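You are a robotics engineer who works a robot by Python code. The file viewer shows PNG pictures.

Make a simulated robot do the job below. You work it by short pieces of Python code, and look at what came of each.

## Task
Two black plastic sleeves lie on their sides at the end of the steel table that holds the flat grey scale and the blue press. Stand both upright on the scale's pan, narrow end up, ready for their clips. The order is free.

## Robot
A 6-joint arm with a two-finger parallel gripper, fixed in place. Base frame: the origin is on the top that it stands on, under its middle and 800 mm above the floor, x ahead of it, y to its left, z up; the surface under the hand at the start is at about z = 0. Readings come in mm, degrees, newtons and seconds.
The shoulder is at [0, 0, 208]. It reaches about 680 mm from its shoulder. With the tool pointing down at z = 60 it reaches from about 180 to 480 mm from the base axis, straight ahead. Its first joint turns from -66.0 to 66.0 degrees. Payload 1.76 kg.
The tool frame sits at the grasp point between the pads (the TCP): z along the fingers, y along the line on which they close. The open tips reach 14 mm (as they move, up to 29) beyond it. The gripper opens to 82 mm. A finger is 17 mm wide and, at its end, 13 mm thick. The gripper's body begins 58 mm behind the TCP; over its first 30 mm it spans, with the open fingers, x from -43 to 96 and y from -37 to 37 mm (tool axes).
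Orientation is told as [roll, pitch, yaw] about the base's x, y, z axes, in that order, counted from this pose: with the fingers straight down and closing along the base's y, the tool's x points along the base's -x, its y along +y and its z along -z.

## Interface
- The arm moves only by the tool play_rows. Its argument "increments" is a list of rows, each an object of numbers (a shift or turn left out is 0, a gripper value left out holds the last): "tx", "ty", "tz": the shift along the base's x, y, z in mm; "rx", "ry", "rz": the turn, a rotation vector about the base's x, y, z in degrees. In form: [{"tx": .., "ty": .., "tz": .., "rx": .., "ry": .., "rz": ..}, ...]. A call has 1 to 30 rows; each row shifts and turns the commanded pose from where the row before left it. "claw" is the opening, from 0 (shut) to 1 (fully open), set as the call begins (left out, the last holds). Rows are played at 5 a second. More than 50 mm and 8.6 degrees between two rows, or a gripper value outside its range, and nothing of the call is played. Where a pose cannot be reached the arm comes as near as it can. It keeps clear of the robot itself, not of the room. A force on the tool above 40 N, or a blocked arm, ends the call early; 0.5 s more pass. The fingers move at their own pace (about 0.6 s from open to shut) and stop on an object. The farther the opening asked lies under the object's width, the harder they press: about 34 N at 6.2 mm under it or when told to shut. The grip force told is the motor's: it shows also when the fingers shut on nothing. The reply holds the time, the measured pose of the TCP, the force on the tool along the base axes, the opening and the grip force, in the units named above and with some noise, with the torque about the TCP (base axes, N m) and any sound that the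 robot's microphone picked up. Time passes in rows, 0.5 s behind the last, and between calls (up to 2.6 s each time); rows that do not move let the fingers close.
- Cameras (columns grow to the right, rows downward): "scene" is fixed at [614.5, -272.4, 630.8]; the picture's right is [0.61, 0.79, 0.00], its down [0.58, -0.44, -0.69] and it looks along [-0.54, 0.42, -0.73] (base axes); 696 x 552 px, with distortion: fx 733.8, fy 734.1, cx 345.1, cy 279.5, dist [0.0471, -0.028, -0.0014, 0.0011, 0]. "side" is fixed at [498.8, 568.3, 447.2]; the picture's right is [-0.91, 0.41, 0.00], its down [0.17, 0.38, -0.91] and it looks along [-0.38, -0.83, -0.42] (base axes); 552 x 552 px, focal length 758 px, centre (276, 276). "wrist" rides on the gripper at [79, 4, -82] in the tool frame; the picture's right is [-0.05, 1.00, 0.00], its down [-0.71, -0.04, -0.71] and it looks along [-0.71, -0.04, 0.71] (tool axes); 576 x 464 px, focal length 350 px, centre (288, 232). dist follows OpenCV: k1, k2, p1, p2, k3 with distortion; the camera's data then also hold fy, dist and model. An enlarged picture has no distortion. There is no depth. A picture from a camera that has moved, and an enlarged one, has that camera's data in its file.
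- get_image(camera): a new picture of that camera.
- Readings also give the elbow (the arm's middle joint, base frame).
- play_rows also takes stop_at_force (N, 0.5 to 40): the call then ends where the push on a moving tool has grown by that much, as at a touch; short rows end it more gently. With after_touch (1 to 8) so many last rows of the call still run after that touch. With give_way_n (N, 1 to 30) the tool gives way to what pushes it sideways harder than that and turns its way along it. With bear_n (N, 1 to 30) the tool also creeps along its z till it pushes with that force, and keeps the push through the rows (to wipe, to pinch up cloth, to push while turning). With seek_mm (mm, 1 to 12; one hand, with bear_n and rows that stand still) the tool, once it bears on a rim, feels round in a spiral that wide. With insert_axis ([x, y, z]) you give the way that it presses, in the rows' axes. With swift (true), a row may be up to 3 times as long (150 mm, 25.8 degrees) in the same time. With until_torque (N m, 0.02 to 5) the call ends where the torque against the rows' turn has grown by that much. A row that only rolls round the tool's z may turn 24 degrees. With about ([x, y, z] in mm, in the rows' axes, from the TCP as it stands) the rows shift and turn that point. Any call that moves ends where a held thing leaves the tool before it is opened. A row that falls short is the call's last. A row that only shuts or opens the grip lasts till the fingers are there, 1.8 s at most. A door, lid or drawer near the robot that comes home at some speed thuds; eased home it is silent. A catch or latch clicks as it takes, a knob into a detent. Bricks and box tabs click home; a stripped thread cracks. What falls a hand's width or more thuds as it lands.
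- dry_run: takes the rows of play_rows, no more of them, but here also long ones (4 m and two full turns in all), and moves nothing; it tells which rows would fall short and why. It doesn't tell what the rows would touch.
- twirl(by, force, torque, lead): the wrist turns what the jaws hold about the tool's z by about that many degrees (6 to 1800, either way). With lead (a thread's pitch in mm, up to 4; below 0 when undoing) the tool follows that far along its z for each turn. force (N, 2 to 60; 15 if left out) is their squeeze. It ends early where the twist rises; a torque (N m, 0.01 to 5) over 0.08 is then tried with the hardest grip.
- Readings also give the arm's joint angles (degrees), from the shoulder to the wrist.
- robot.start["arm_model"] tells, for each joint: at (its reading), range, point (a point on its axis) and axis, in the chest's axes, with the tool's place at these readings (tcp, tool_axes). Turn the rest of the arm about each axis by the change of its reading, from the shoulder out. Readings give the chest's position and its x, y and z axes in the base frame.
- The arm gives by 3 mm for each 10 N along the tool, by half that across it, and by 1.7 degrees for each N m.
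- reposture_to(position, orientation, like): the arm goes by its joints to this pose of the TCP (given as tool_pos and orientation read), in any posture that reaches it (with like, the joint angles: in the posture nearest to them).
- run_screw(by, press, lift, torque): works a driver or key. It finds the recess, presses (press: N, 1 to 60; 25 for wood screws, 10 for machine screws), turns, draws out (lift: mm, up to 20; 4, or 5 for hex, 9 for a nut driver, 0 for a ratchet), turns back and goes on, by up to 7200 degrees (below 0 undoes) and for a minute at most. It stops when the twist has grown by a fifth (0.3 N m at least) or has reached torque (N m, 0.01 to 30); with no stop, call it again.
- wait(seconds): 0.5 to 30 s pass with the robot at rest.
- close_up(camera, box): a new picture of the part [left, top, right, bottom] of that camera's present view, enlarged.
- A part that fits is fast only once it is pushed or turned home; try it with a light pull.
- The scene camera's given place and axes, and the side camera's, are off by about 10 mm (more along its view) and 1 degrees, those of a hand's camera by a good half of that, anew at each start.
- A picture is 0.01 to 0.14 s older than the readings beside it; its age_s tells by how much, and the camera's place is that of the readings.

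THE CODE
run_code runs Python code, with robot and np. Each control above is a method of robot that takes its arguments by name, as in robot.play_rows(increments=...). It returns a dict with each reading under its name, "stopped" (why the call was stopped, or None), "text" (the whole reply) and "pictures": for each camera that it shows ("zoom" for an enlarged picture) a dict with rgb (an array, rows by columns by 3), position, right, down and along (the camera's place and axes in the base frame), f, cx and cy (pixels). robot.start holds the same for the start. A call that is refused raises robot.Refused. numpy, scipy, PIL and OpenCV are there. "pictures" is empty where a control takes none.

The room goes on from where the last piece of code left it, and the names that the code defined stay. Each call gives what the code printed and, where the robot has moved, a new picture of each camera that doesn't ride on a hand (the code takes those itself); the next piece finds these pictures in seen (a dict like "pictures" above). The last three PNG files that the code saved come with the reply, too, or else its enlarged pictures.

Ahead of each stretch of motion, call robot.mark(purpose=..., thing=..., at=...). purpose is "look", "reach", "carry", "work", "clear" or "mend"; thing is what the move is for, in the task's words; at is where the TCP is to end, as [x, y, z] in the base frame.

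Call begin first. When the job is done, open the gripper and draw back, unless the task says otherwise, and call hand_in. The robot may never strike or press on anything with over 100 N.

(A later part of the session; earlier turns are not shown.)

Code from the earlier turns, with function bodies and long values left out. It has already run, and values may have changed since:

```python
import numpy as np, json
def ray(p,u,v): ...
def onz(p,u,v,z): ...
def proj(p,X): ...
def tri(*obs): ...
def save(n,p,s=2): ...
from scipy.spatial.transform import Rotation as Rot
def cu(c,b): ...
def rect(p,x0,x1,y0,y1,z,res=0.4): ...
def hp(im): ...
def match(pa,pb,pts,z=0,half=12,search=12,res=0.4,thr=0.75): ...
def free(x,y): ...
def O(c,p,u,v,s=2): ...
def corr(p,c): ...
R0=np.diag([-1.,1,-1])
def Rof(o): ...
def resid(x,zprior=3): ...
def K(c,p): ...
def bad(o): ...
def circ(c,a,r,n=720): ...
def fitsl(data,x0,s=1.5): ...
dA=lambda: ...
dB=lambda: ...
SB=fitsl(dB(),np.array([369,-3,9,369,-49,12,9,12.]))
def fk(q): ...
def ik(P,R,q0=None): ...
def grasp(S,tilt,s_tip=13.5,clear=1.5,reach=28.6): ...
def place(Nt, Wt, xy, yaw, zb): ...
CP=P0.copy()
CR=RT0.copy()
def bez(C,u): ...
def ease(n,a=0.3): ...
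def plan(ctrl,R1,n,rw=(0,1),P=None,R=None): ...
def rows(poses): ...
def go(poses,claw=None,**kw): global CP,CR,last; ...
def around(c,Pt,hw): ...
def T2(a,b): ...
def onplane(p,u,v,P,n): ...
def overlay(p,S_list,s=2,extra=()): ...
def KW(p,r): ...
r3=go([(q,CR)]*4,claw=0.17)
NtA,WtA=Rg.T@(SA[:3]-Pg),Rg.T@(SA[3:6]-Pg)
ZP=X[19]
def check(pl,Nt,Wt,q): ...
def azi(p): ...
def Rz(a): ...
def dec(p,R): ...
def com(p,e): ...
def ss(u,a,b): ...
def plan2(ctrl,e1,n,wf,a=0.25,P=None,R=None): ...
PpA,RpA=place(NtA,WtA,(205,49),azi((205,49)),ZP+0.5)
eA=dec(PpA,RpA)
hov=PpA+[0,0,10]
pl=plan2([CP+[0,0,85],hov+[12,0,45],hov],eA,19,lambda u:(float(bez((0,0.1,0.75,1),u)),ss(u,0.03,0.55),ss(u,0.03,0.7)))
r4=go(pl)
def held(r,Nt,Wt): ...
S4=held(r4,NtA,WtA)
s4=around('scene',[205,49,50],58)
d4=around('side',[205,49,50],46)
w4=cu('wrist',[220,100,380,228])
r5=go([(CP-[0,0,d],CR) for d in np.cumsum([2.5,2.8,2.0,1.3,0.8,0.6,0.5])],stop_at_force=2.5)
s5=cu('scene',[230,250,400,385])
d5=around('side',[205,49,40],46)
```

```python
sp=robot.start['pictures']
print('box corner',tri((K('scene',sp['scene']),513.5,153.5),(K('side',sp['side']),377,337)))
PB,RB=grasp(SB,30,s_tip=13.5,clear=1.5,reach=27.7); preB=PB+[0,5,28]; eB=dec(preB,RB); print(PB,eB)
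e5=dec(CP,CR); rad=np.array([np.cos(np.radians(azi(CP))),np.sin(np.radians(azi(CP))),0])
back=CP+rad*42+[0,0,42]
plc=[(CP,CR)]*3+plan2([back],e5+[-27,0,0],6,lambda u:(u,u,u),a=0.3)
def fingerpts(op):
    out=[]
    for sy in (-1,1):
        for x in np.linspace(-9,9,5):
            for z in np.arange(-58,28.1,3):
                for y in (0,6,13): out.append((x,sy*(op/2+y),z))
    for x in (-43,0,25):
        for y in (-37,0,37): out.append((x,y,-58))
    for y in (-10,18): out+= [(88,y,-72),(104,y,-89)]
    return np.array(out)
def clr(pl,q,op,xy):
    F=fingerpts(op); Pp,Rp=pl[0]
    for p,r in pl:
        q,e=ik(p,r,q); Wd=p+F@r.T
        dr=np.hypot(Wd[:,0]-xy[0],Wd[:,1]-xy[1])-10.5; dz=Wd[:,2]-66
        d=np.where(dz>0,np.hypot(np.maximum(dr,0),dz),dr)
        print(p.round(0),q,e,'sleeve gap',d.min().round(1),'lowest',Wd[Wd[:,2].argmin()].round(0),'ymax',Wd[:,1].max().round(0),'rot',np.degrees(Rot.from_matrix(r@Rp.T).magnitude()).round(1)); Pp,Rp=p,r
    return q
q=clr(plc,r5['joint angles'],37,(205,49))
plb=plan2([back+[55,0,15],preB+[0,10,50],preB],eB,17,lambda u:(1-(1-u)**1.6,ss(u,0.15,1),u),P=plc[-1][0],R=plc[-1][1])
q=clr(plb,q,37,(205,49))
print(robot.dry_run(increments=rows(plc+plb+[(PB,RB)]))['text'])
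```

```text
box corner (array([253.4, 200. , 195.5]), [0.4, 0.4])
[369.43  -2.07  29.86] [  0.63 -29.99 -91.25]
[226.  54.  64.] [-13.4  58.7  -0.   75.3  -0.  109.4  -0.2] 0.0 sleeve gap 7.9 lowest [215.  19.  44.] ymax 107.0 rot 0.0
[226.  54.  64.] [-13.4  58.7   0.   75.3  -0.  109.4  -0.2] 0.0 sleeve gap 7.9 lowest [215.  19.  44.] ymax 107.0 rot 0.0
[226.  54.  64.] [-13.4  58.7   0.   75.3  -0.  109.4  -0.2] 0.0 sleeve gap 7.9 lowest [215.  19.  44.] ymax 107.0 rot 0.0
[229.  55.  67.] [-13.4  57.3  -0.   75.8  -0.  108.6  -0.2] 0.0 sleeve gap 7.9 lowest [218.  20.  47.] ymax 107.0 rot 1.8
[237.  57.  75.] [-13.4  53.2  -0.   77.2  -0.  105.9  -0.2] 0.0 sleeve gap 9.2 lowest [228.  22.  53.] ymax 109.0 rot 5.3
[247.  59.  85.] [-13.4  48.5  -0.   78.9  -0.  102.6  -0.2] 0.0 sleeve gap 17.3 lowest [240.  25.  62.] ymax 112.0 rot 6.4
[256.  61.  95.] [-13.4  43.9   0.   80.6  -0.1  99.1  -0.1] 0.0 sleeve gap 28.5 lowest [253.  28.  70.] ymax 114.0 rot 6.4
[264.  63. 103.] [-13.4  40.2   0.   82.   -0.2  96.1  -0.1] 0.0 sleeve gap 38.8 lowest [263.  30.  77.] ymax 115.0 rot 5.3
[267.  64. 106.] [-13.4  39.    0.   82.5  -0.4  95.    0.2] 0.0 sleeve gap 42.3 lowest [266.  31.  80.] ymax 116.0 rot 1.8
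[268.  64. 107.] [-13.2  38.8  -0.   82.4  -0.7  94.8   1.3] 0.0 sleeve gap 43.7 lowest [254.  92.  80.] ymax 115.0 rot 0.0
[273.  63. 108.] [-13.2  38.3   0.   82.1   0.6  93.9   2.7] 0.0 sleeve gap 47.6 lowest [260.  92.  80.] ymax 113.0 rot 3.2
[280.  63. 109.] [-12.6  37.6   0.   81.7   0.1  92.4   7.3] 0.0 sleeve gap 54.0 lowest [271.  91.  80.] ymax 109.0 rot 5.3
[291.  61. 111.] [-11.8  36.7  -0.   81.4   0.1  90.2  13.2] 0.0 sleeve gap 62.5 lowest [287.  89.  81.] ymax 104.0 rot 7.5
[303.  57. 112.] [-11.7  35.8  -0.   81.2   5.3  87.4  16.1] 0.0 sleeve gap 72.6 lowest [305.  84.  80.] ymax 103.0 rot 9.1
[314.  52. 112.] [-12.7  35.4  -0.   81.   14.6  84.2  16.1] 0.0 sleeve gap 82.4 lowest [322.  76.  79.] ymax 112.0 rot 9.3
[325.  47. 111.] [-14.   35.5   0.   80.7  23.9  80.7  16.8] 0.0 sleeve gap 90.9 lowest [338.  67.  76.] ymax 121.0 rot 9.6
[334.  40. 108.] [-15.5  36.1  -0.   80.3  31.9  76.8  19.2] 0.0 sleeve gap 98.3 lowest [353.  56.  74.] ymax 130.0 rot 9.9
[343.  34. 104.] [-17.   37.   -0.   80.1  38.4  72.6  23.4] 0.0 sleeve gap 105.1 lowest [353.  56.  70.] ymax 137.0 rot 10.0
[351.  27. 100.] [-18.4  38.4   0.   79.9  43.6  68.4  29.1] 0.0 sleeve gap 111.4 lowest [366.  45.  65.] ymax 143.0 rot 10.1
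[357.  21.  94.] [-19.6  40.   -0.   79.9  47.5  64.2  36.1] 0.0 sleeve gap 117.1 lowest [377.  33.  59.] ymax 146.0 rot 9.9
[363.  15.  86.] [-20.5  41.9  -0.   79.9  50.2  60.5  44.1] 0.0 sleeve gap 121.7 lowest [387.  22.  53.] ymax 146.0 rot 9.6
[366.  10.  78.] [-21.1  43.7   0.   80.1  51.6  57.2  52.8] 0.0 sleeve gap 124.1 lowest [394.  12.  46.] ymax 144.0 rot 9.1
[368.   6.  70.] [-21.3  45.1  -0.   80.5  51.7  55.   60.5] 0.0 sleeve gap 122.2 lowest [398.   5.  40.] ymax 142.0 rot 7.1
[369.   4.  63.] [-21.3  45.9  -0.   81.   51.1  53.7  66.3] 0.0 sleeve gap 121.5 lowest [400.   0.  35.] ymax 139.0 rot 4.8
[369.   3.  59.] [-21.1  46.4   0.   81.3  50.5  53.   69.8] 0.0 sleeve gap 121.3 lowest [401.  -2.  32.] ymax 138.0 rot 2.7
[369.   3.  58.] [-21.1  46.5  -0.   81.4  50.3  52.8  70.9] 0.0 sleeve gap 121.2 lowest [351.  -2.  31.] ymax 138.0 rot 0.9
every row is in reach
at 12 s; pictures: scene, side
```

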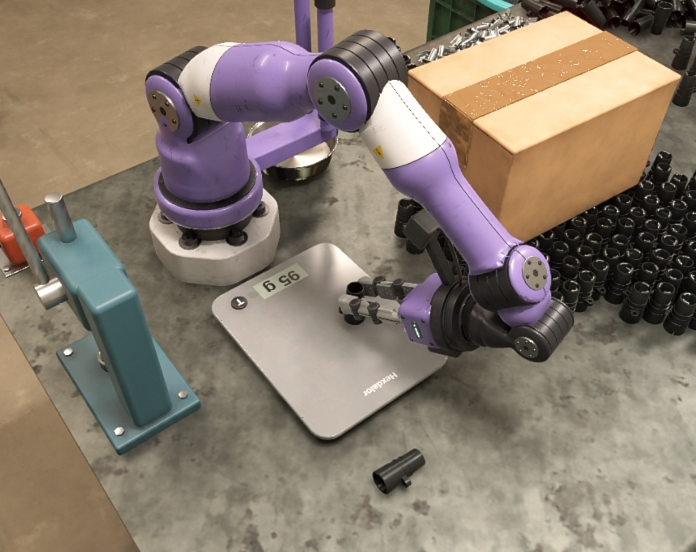

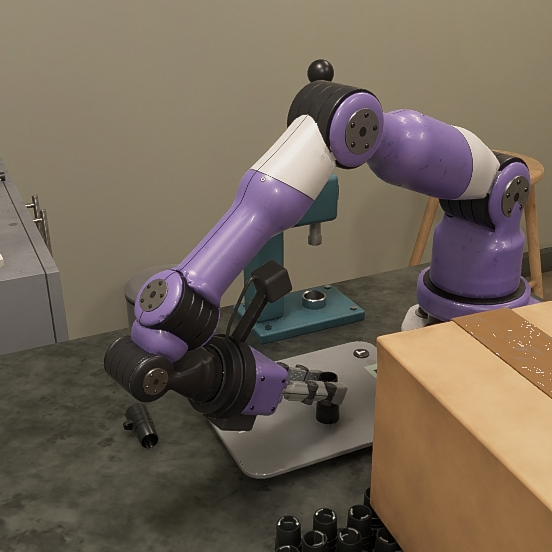

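```python
back=CP+rad*42+[0,-4,44]
plc=[(CP,CR)]*3+plan2([CP+rad*21+[0,0,22],back],e5+[-38,0,0],7,lambda u:(u,u,u),a=0.3)
q=clr(plc,r5['joint angles'],37,(205,49))
dr=robot.dry_run(increments=rows(plc))['text']; print(dr)
assert 'every row' in dr
robot.mark(purpose='clear',thing='first black plastic sleeve',at=[float(v) for v in back.round(1)])
r6=go(plc,claw=0.46)
s6=cu('scene',[230,250,400,385]); save('s6',s6,1.5)
plb=plan2([back+[50,-8,12],preB+[0,10,48],preB],eB,19,lambda u:(1-(1-u)**1.8,ss(u,0.1,1),u),a=0.22)
q=clr(plb,r6['joint angles'],37,(205,49))
print(robot.dry_run(increments=rows(plb+[(PB,RB)]))['text'])
```

```text
[226.  54.  64.] [-13.4  58.7  -0.   75.3  -0.  109.4  -0.2] 0.0 sleeve gap 7.9 lowest [215.  19.  44.] ymax 107.0 rot 0.0
[226.  54.  64.] [-13.4  58.7   0.   75.3  -0.  109.4  -0.2] 0.0 sleeve gap 7.9 lowest [215.  19.  44.] ymax 107.0 rot 0.0
[226.  54.  64.] [-13.4  58.7   0.   75.3  -0.  109.4  -0.2] 0.0 sleeve gap 7.9 lowest [215.  19.  44.] ymax 107.0 rot 0.0
[228.  54.  66.] [-13.4  57.2  -0.   76.2  -0.  108.3  -0.2] 0.0 sleeve gap 7.9 lowest [217.  19.  46.] ymax 107.0 rot 1.8
[234.  56.  73.] [-13.4  52.7  -0.   78.7  -0.  104.7  -0.2] 0.0 sleeve gap 8.0 lowest [225.  21.  51.] ymax 109.0 rot 5.5
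[242.  57.  82.] [-13.3  46.6   0.   82.3  -0.1  99.5  -0.1] 0.0 sleeve gap 12.6 lowest [237.  23.  58.] ymax 110.0 rot 7.7
[251.  58.  91.] [-13.1  40.6   0.   86.    0.3  94.1  -0.4] 0.0 sleeve gap 21.1 lowest [248.  25.  65.] ymax 110.0 rot 7.7
[259.  59. 100.] [-12.9  34.6   0.   89.8   0.   88.4  -0.2] 0.0 sleeve gap 31.4 lowest [260.  27.  73.] ymax 110.0 rot 7.8
[265.  60. 106.] [-12.7  30.4   0.   92.6   0.   84.3  -0.2] 0.0 sleeve gap 39.4 lowest [268.  28.  79.] ymax 110.0 rot 5.5
[267.  60. 108.] [-12.6  29.1   0.   93.5   0.   82.8  -0.2] 0.0 sleeve gap 42.2 lowest [271.  28.  81.] ymax 110.0 rot 1.8
every row is in reach
t: 14.4
tool_pos: [267.7, 58.2, 108.3]
orientation: [0.0, 25.4, 13.0]
force: [0.6, -0.8, -0.6]
ft_torque: [0.0, 0.0, 0.02]
opening: 38.1
finger_force: 0.1
joint angles: [-12.7, 28.9, 0.0, 93.7, 0.9, 82.8, -1.3]
elbow: [132.1, 29.1, 395.1]
joints allow a turn about the tool's z of: [170.0, -170.0]
chest position: [-0.7, -1.2, 207.3]
chest axes: [[1.0, 0.0, 0.0], [0.0, 1.0, 0.0], [0.0, 0.0, 1.0]]
cmd [266.98  59.69 108.23] [ 0.1  25.46 12.83]
[268.  59. 109.] [-12.5  29.   -0.   93.5   0.   82.6   0.5] 0.0 sleeve gap 43.3 lowest [259.  90.  81.] ymax 109.0 rot 0.0
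[272.  59. 109.] [-12.2  28.8  -0.   93.3   0.   82.    2.7] 0.0 sleeve gap 46.9 lowest [264.  89.  81.] ymax 107.0 rot 2.7
[278.  57. 110.] [-11.7  28.4   0.   92.9   0.   81.    6.4] 0.0 sleeve gap 53.1 lowest [273.  87.  82.] ymax 102.0 rot 4.5
[286.  55. 112.] [-11.   28.1  -0.   92.4   0.3  79.5  11.4] 0.0 sleeve gap 60.7 lowest [286.  85.  82.] ymax 97.0 rot 6.3
[296.  52. 112.] [-10.9  28.   -0.   91.8   3.1  77.6  15.6] 0.0 sleeve gap 69.2 lowest [301.  80.  82.] ymax 96.0 rot 7.6
[306.  48. 112.] [-11.5  28.1   0.   91.1   8.   75.7  18.7] 0.0 sleeve gap 77.8 lowest [316.  74.  80.] ymax 100.0 rot 7.7
[315.  44. 111.] [-12.5  28.6   0.   90.3  14.   73.6  21.2] 0.0 sleeve gap 85.9 lowest [329.  66.  79.] ymax 110.0 rot 7.9
[324.  39. 110.] [-13.9  29.5  -0.   89.4  20.4  71.4  23.7] 0.0 sleeve gap 92.9 lowest [343.  58.  77.] ymax 119.0 rot 8.1
[333.  34. 107.] [-15.3  30.8   0.   88.3  26.9  69.   26.6] 0.0 sleeve gap 99.2 lowest [340.  59.  74.] ymax 127.0 rot 8.2
[341.  30. 104.] [-16.8  32.6   0.   87.1  32.9  66.6  29.9] 0.0 sleeve gap 105.1 lowest [353.  51.  70.] ymax 134.0 rot 8.2
[348.  25. 100.] [-18.1  34.6   0.   85.8  38.3  64.1  33.9] 0.0 sleeve gap 110.6 lowest [364.  43.  65.] ymax 139.0 rot 8.2
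[354.  20.  95.] [-19.3  36.8  -0.   84.5  42.9  61.7  38.6] 0.0 sleeve gap 115.7 lowest [374.  34.  61.] ymax 143.0 rot 8.1
[359.  16.  89.] [-20.2  39.2   0.   83.3  46.6  59.4  43.9] 0.0 sleeve gap 119.8 lowest [383.  25.  56.] ymax 145.0 rot 7.9
[364.  12.  82.] [-20.9  41.5  -0.   82.2  49.3  57.3  49.8] 0.0 sleeve gap 122.6 lowest [390.  17.  50.] ymax 145.0 rot 7.6
[367.   8.  75.] [-21.3  43.6  -0.   81.4  50.9  55.5  56.4] 0.0 sleeve gap 122.2 lowest [396.   9.  44.] ymax 143.0 rot 7.3
[369.   6.  68.] [-21.3  45.1   0.   81.1  51.2  54.2  62.5] 0.0 sleeve gap 121.5 lowest [399.   4.  39.] ymax 141.0 rot 5.8
[369.   4.  62.] [-21.2  46.   -0.   81.2  50.9  53.4  67.1] 0.0 sleeve gap 121.3 lowest [400.  -0.  35.] ymax 139.0 rot 4.0
[369.   3.  59.] [-21.1  46.4   0.   81.3  50.4  53.   69.9] 0.0 sleeve gap 121.2 lowest [401.  -2.  32.] ymax 138.0 rot 2.3
[369.   3.  58.] [-21.1  46.5   0.   81.4  50.3  52.8  70.9] 0.0 sleeve gap 121.2 lowest [351.  -2.  31.] ymax 138.0 rot 0.8
every row is in reach
at 14 s; pictures: scene, side, s6.png
```

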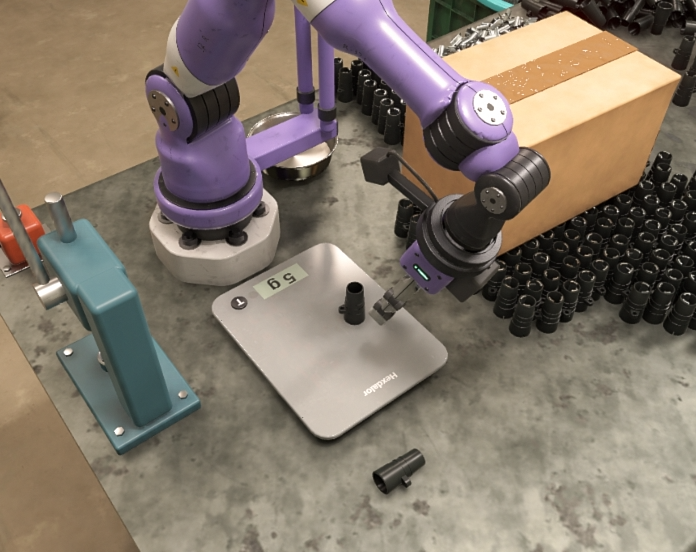

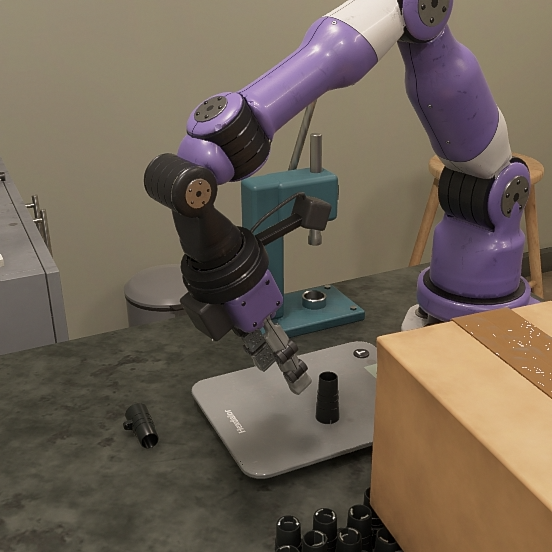

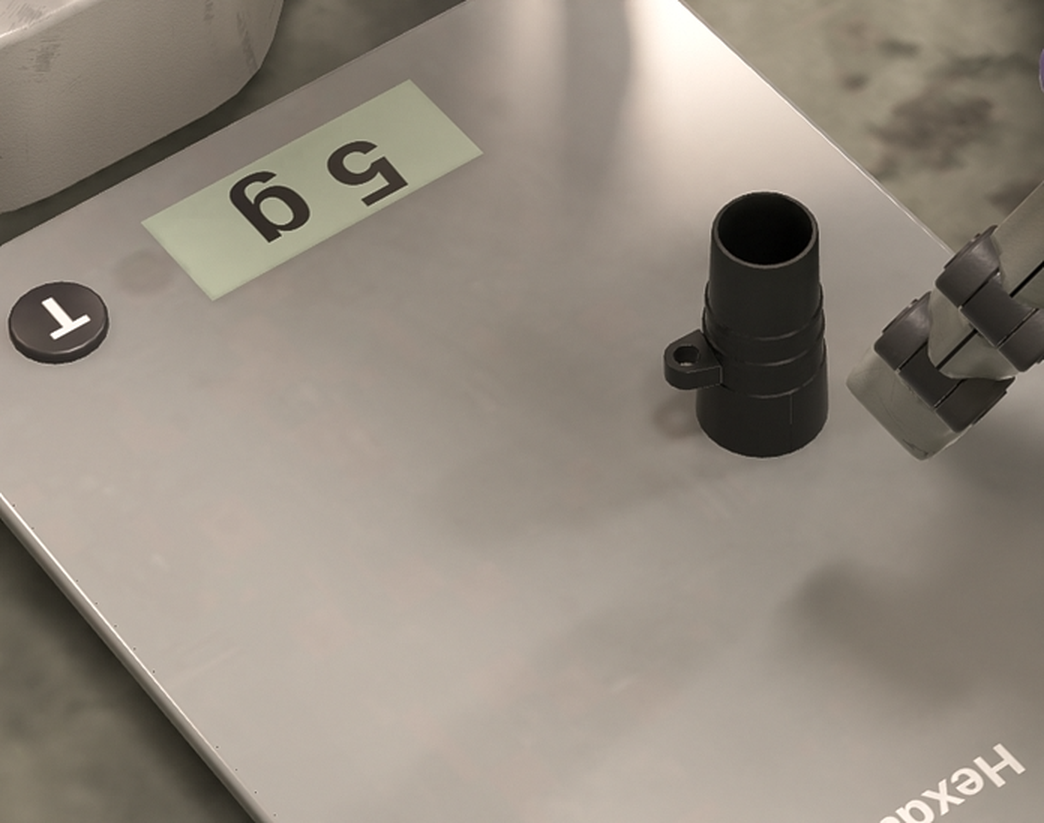

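```python
robot.mark(purpose='reach',thing='second black plastic sleeve',at=[float(v) for v in PB.round(1)])
r7=go(plb)
s7=around('scene',[369,-15,35],65); d7=around('side',[369,-10,35],55); w7=cu('wrist',[200,50,400,210])
overlay(K('scene',s7),[SB],2).save('s7.png'); overlay(K('side',d7),[SB],2).save('d7.png'); overlay(KW(w7,r7),[SB],2).save('w7.png')
P7=np.array(r7['tool_pos']); R7=Rof(r7['orientation'])
for sx in (-1,1):
  for sy in (-1,1):
    Y=P7+R7@[9.7*sx,29.5*sy,0.4]; print(sx,sy,2*proj(K('scene',s7),Y),2*proj(K('side',d7),Y))
```

```text
t: 18.4
tool_pos: [370.1, 3.0, 58.0]
orientation: [0.1, -30.1, -90.4]
force: [-0.3, 0.5, 0.5]
ft_torque: [0.0, -0.02, -0.02]
opening: 38.1
finger_force: 0.0
joint angles: [-21.0, 46.5, 0.0, 81.6, 50.1, 52.5, 70.8]
elbow: [170.0, 64.2, 347.3]
joints allow a turn about the tool's z of: [100.0, -240.0]
chest position: [-0.7, -1.2, 207.3]
chest axes: [[1.0, 0.0, 0.0], [0.0, 1.0, 0.0], [0.0, 0.0, 1.0]]
cmd [369.43   2.93  57.86] [  0.   -30.   -90.63]
-1 -1 [588.26  90.83] [834.36 255.04]
-1 1 [1058.82  586.29] [210.57 409.31]
1 -1 [730.31  53.41] [897.28 434.5 ]
1 1 [1197.63  536.18] [266.59 596.86]
at 18 s; pictures: scene, side, s7.png, d7.png, w7.png
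```

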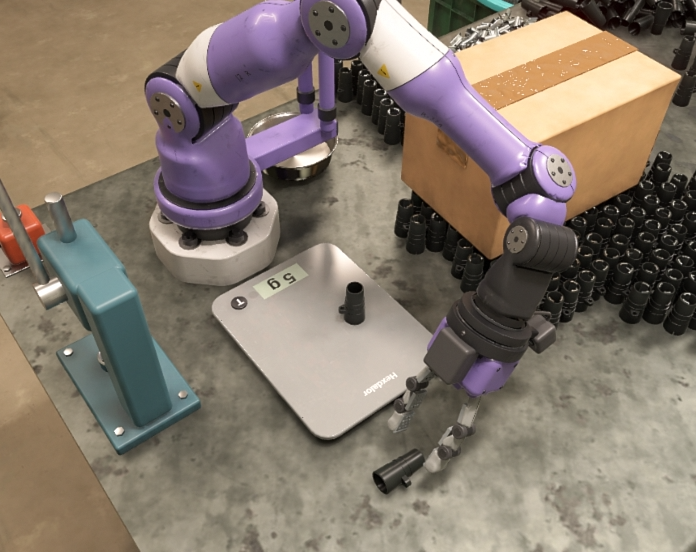

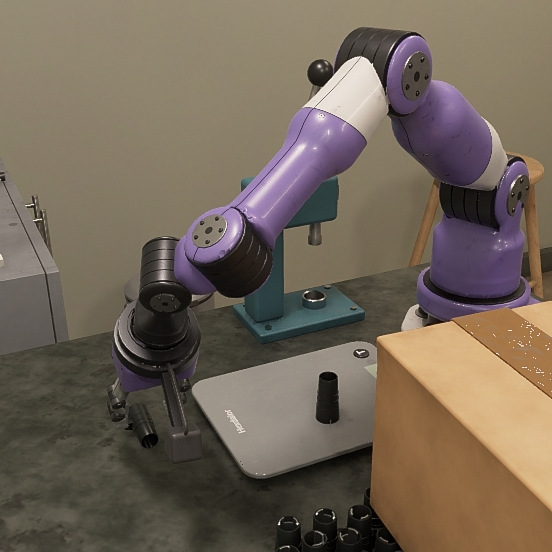

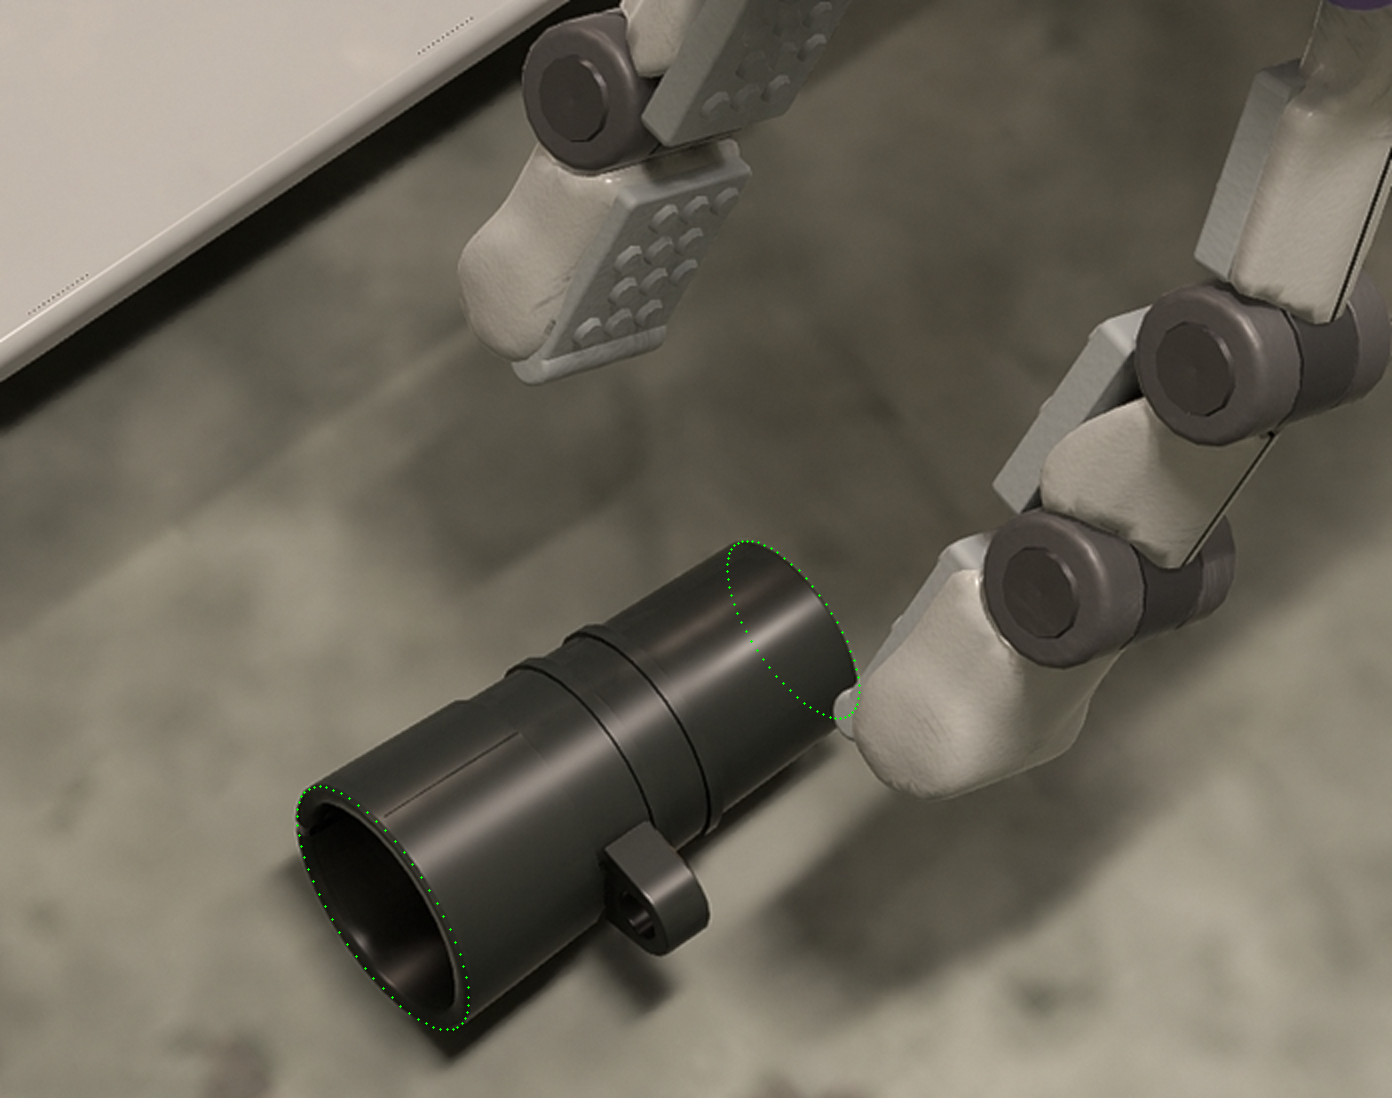

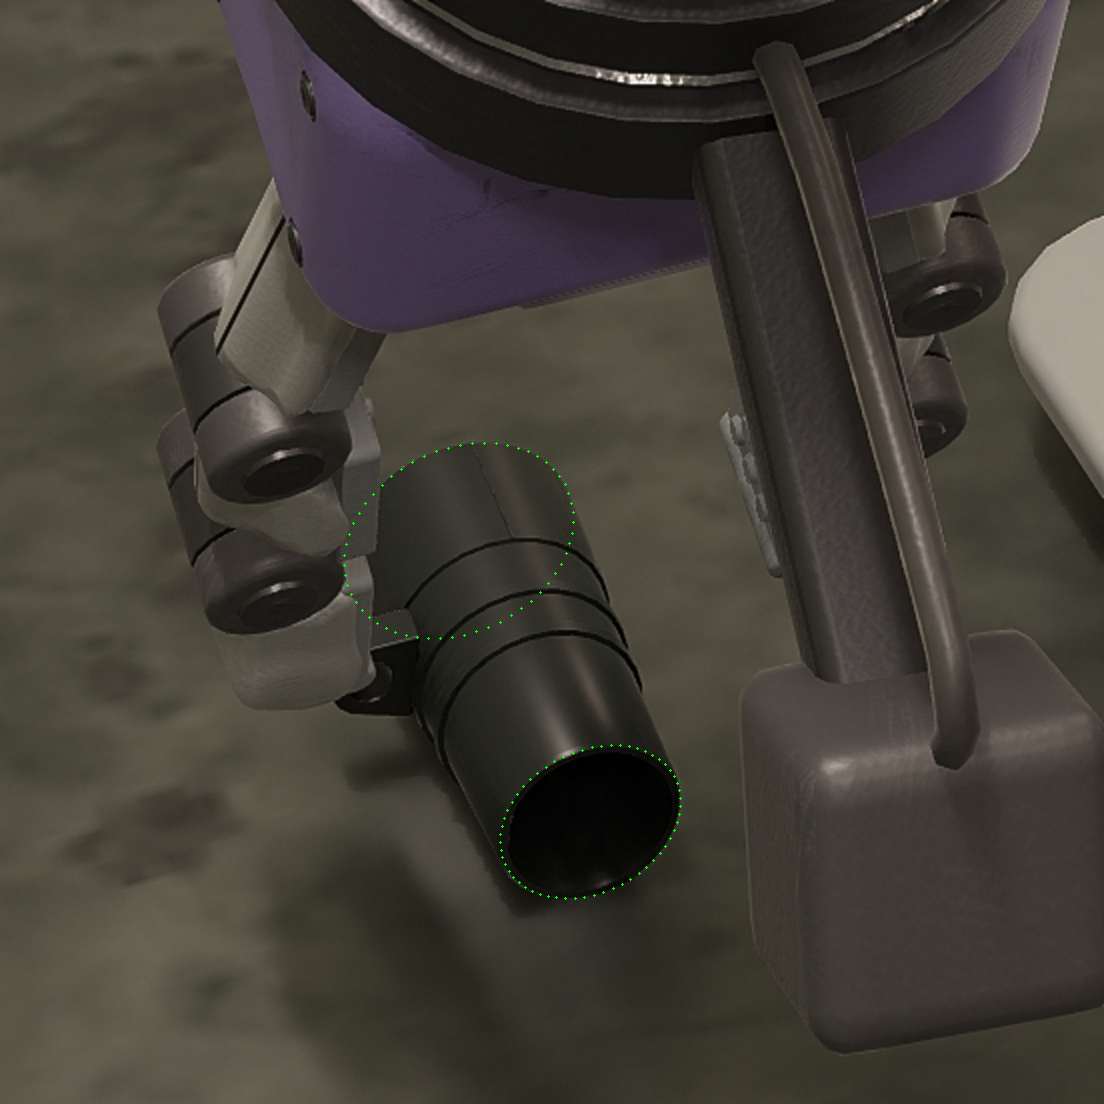

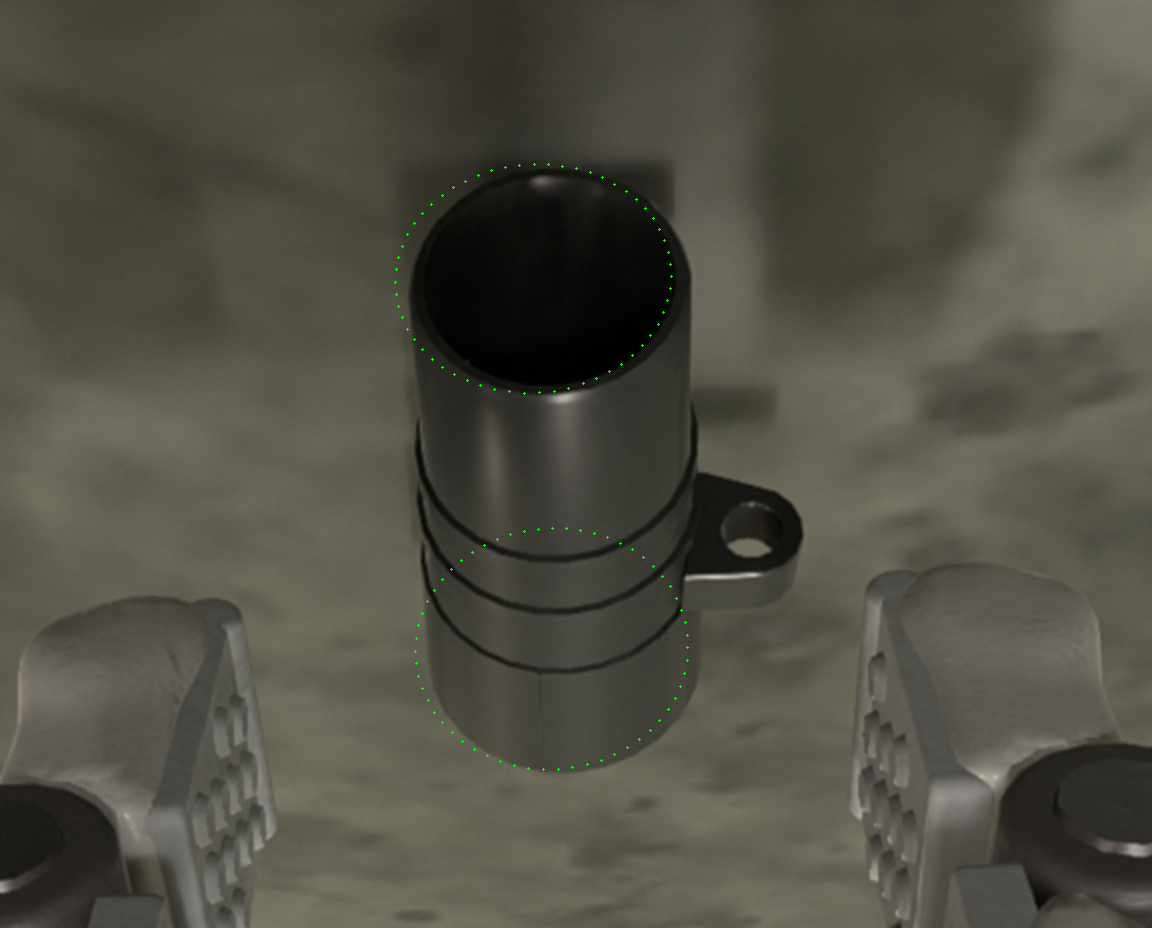

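```python
r8=go(plan([PB+[0.6,0.3,0.4]],RB,6),stop_at_force=6)
if not r8['stopped']:
    r9=go([(CP,CR)]*3,claw=0.17)
    s9=around('scene',[369,-20,20],58); d9=around('side',[369,-15,20],46); w9=cu('wrist',[220,100,380,228])
    overlay(K('scene',s9),[SB],1.5).save('s9.png'); overlay(K('side',d9),[SB],1.5).save('d9.png'); overlay(KW(w9,r9),[SB],1.5).save('w9.png')
```

```text
t: 20.1
tool_pos: [371.2, -2.8, 30.7]
orientation: [0.0, -30.2, -90.8]
force: [-0.4, -0.3, -0.1]
ft_torque: [0.02, -0.02, 0.03]
opening: 38.1
finger_force: 0.0
joint angles: [-20.0, 49.8, 0.0, 82.4, 46.3, 49.5, 75.2]
elbow: [179.8, 66.2, 336.0]
joints allow a turn about the tool's z of: [90.0, -240.0]
chest position: [-0.7, -1.2, 207.3]
chest axes: [[1.0, 0.0, 0.0], [0.0, 1.0, 0.0], [0.0, 0.0, 1.0]]
cmd [370.03  -1.77  30.26] [  0.   -30.   -90.63]
t: 21.4
tool_pos: [371.3, -2.6, 31.0]
orientation: [0.0, -30.3, -90.8]
force: [0.4, -0.3, 3.2]
mean force: [-0.11, -0.42, 1.49]
ft_torque: [0.0, 0.0, 0.03]
opening: 19.4
finger_force: 26.6
joint angles: [-20.0, 49.8, 0.0, 82.4, 46.4, 49.5, 75.1]
elbow: [179.2, 65.8, 337.9]
joints allow a turn about the tool's z of: [90.0, -240.0]
chest position: [-0.7, -1.2, 207.3]
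chest axes: [[1.0, 0.0, 0.0], [0.0, 1.0, 0.0], [0.0, 0.0, 1.0]]
cmd [370.03  -1.77  30.26] [  0.   -30.   -90.63]
at 21 s; pictures: scene, side, s9.png, d9.png, w9.png
```

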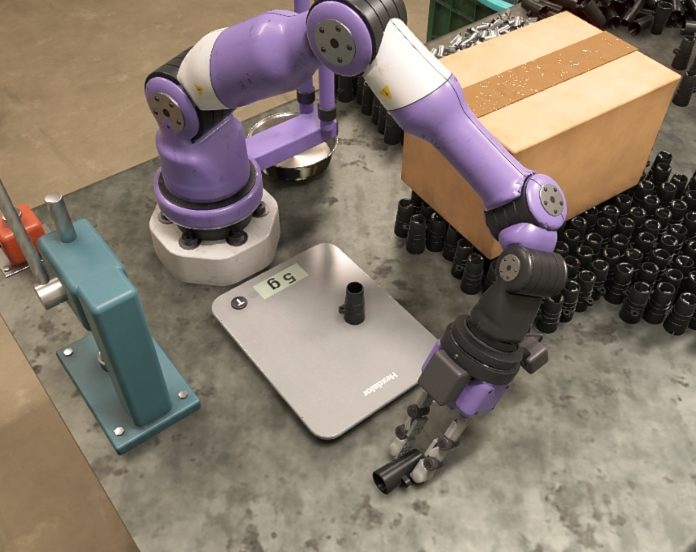

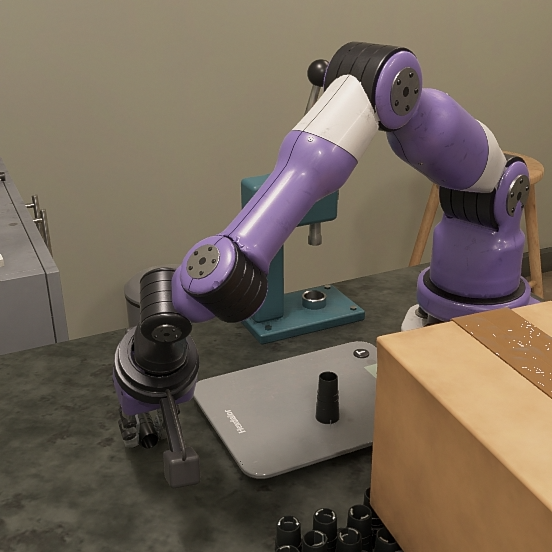

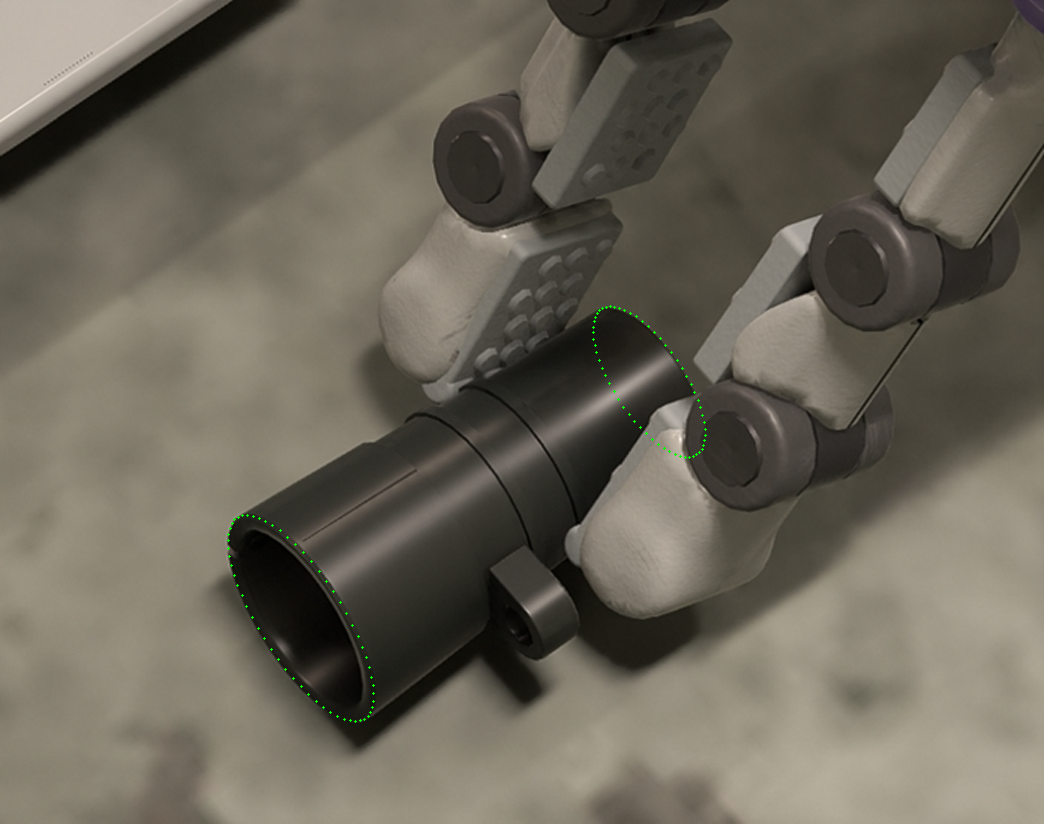

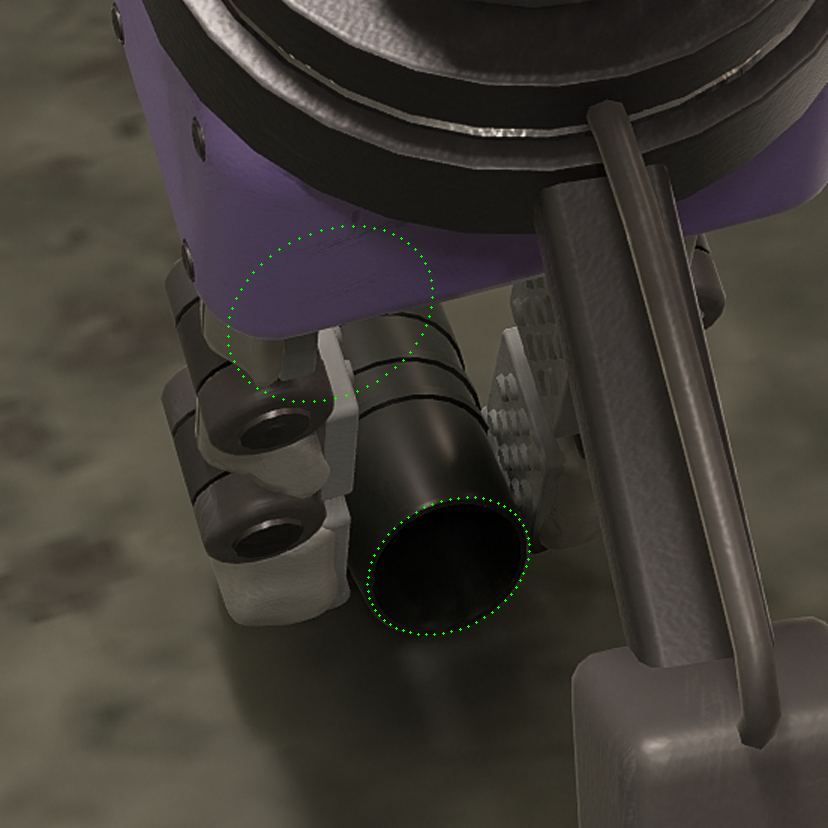

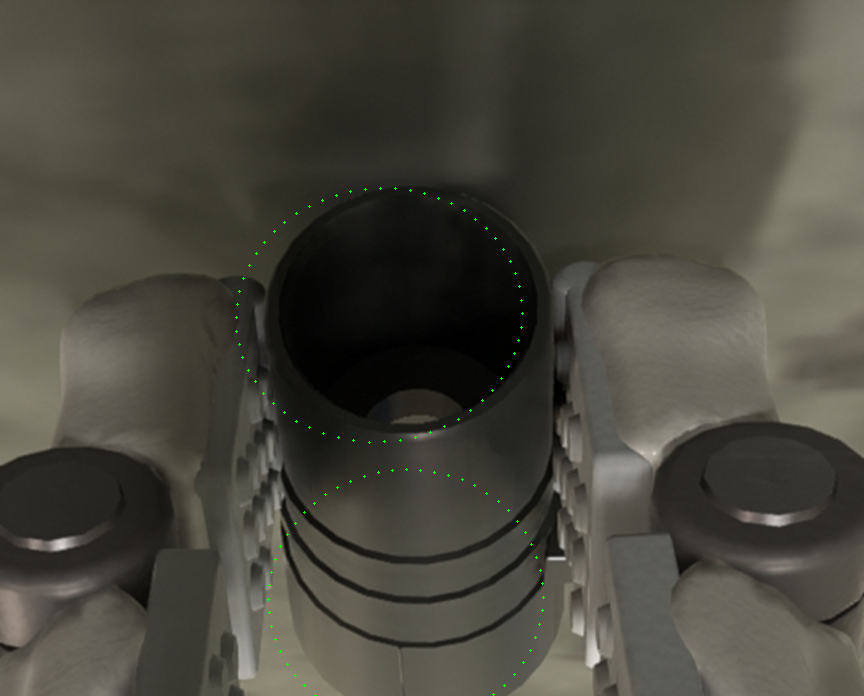

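```python
Pg=np.array([369.4,-2.7,31.1]); Rg=Rof([0,-30.25,-90.7])
NtB,WtB=Rg.T@(SB[:3]-Pg),Rg.T@(SB[3:6]-Pg); NtB[1]=WtB[1]=0; print(NtB,WtB)
xyB=(207,-19)
PpB,RpB=place(NtB,WtB,xyB,azi(xyB),ZP+0.5); eP=dec(PpB,RpB); print(PpB,eP,dec(CP,CR))
hov=PpB+[0,0,10]
def wf(u): return (float(bez((0,0.0,0.35,1),u)),ss(u,0.02,0.62),float(bez((0,0.35,1,1),min(1,u/0.92))))
pl=plan2([CP+[0,0,85],hov+[25,0,45],hov],eP,21,wf,a=0.2)
check(pl,NtB,WtB,r9['joint angles'])
q=clr(pl[8:],ik(*pl[8],r9['joint angles'])[0],20,(205,49))
print(robot.dry_run(increments=rows(pl))['text'])
```

```text
[11.34  0.   18.89] [-30.08   0.    40.17]
[228.9  -21.01  64.2 ] [62.82  0.    0.  ] [  0.21 -30.   -90.41]
[370.  -2.  32.] [-20.   49.5  -0.   82.6  46.1  49.5  74.4] 0.0 low [371. -48.   1.] rot 0.7
[370.  -2.  37.] [-20.1  48.8   0.   82.6  46.8  50.1  71.3] 0.0 low [372. -48.   6.] rot 2.3
[369.  -2.  46.] [-19.9  47.3  -0.   82.8  47.3  51.2  66.3] 0.0 low [372. -48.  14.] rot 4.1
[366.  -2.  56.] [-19.2  44.9  -0.   83.6  46.5  52.9  59.4] 0.0 low [372. -47.  23.] rot 6.2
[361.  -3.  67.] [-17.6  41.6  -0.   85.2  43.9  55.4  51.7] 0.0 low [370. -45.  31.] rot 8.3
[354.  -4.  77.] [-15.3  38.2   0.   86.8  39.6  58.4  44.5] 0.0 low [365. -42.  37.] rot 9.0
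[346.  -6.  85.] [-12.5  35.2  -0.   88.4  34.   61.8  38. ] 0.0 low [358. -38.  41.] rot 9.5
[336.  -7.  91.] [-9.2 32.8 -0.  89.6 27.4 65.6 32.3] 0.0 low [348. -34.  44.] rot 9.6
[326.  -9.  96.] [-5.7 31.1 -0.  90.4 20.1 69.4 27.7] 0.0 low [337. -30.  45.] rot 9.4
[315. -11. 100.] [-2.4 30.3 -0.  90.8 12.6 73.2 24.2] 0.0 low [324. -26.  46.] rot 9.0
[303. -12. 102.] [ 0.5 30.4 -0.  90.8  5.7 77.  21.3] 0.0 low [309. -23.  47.] rot 8.3
[291. -14. 103.] [ 2.5 31.2  0.  90.5  0.9 80.7 18.2] 0.0 low [294. -20.  47.] rot 7.6
[280. -16. 102.] [ 3.2 32.6  0.  89.9  0.  84.5 13.1] 0.0 low [279. -19.  46.] rot 7.0
[269. -17. 100.] [ 3.6 34.7  0.  89.1  0.  88.3  8.3] 0.0 low [263. -19.  44.] rot 6.7
[258. -18.  97.] [ 4.1 37.5 -0.  87.9  0.1 92.1  4.4] 0.0 low [247. -18.  42.] rot 6.5
[249. -19.  93.] [ 4.5 41.  -0.  86.3 -0.3 96.1  2. ] 0.0 low [232. -18.  39.] rot 6.4
[241. -20.  88.] [  4.8  45.3  -0.   84.1  -0.1 100.3   0.3] 0.0 low [218. -19.  36.] rot 6.4
[235. -21.  82.] [  5.1  49.5   0.   81.7  -0.  104.1   0. ] 0.0 low [207. -18.  33.] rot 5.6
[231. -21.  78.] [  5.2  52.9  -0.   79.6  -0.  106.9   0. ] 0.0 low [200. -18.  31.] rot 4.1
[229. -21.  75.] [  5.2  55.1  -0.   78.1  -0.  108.7   0. ] 0.0 low [197. -19.  30.] rot 2.6
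[229. -21.  74.] [  5.2  55.9  -0.   77.6  -0.  109.3   0. ] 0.0 low [213. -29.  29.] rot 0.9
[326.  -9.  96.] [-5.7 31.1  0.  90.4 20.1 69.4 27.7] 0.0 sleeve gap 109.3 lowest [342.  -1.  65.] ymax 85.0 rot 0.0
[315. -11. 100.] [-2.4 30.3 -0.  90.8 12.6 73.2 24.2] 0.0 sleeve gap 101.4 lowest [327.   2.  69.] ymax 69.0 rot 9.0
[303. -12. 102.] [ 0.5 30.4 -0.  90.8  5.7 77.  21.3] 0.0 sleeve gap 89.4 lowest [312.   4.  71.] ymax 53.0 rot 8.3
[291. -14. 103.] [ 2.5 31.2  0.  90.5  0.9 80.7 18.2] 0.0 sleeve gap 76.1 lowest [297.   5.  72.] ymax 39.0 rot 7.6
[280. -16. 102.] [ 3.2 32.6  0.  89.9  0.  84.5 13.1] 0.0 sleeve gap 64.1 lowest [282.   5.  73.] ymax 28.0 rot 7.0
[269. -17. 100.] [ 3.6 34.7  0.  89.1  0.  88.3  8.3] 0.0 sleeve gap 53.9 lowest [267.   5.  72.] ymax 22.0 rot 6.7
[258. -18.  97.] [ 4.1 37.5 -0.  87.9  0.1 92.1  4.4] 0.0 sleeve gap 46.1 lowest [253.   4.  70.] ymax 19.0 rot 6.5
[249. -19.  93.] [ 4.5 41.  -0.  86.3 -0.3 96.1  2. ] 0.0 sleeve gap 40.6 lowest [240.   4.  67.] ymax 16.0 rot 6.4
[241. -20.  88.] [  4.8  45.3  -0.   84.1  -0.1 100.3   0.3] 0.0 sleeve gap 37.2 lowest [229.   4.  64.] ymax 14.0 rot 6.4
[235. -21.  82.] [  5.1  49.5   0.   81.7  -0.  104.1   0. ] 0.0 sleeve gap 35.3 lowest [218. -29.  60.] ymax 13.0 rot 5.6
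[231. -21.  78.] [  5.2  52.9  -0.   79.6  -0.  106.9   0. ] 0.0 sleeve gap 34.6 lowest [213. -29.  57.] ymax 13.0 rot 4.1
[229. -21.  75.] [  5.2  55.1  -0.   78.1  -0.  108.7   0. ] 0.0 sleeve gap 34.4 lowest [210. -29.  55.] ymax 12.0 rot 2.6
[229. -21.  74.] [  5.2  55.9  -0.   77.6  -0.  109.3   0. ] 0.0 sleeve gap 34.3 lowest [209. -29.  54.] ymax 12.0 rot 0.9
every row is in reach
at 21 s; pictures: scene, side
```

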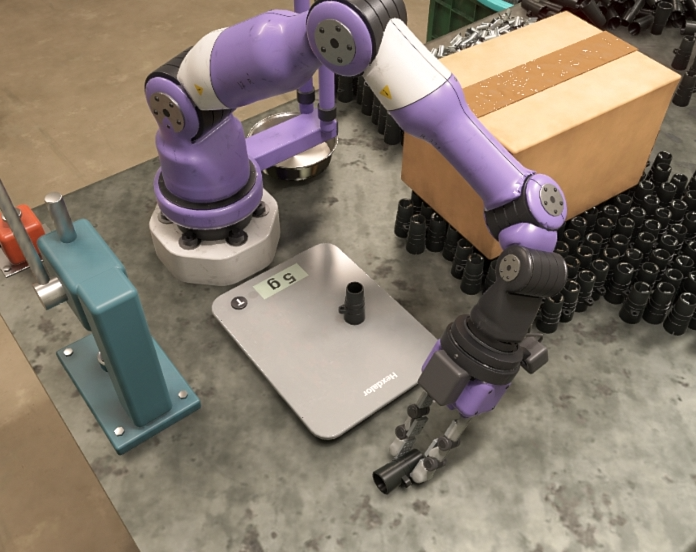

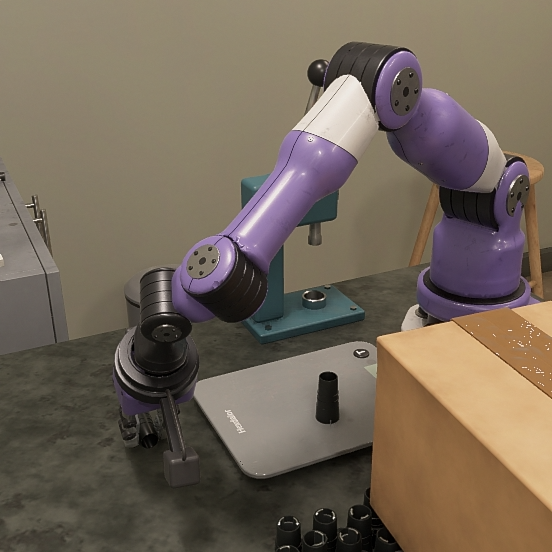

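```python
pl=plan2([CP+[0,0,85],hov+[25,0,45],hov],eP,24,wf,a=0.19)
mx=max(np.linalg.norm([r['rx'],r['ry'],r['rz']]) for r in rows(pl)); dr=robot.dry_run(increments=rows(pl))['text']; print(mx,dr)
assert mx<8.6 and 'every row' in dr
robot.mark(purpose='carry',thing='second black plastic sleeve',at=[float(v) for v in PpB.round(1)])
r10=go(pl)
S10=held(r10,NtB,WtB); print(S10)
s4=around('scene',[207,-19,50],58); d4=around('side',[207,-19,50],46); w4=cu('wrist',[220,100,380,228])
overlay(K('scene',s4),[S10],1.5).save('s4.png'); overlay(K('side',d4),[S10],1.5).save('d4.png'); overlay(KW(w4,r10),[S10],1.5).save('w4.png')
```

```text
8.288920074412589 every row is in reach
t: 26.5
tool_pos: [228.0, -21.9, 74.4]
orientation: [0.5, 62.9, -4.7]
force: [0.9, -0.3, 0.6]
ft_torque: [-0.01, 0.04, -0.01]
opening: 19.4
finger_force: 26.2
joint angles: [5.3, 55.8, 0.0, 77.6, -0.6, 109.4, 0.2]
elbow: [203.0, -20.0, 317.1]
joints allow a turn about the tool's z of: [170.0, -170.0]
chest position: [-0.7, -1.2, 207.3]
chest axes: [[1.0, 0.0, 0.0], [0.0, 1.0, 0.0], [0.0, 0.0, 1.0]]
cmd [228.9  -21.01  74.2 ] [ 0.   62.82 -5.24]
[206.1  -19.93  75.89 206.05 -19.74  29.32   9.    11.63]
at 27 s; pictures: scene, side, s4.png, d4.png, w4.png
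```

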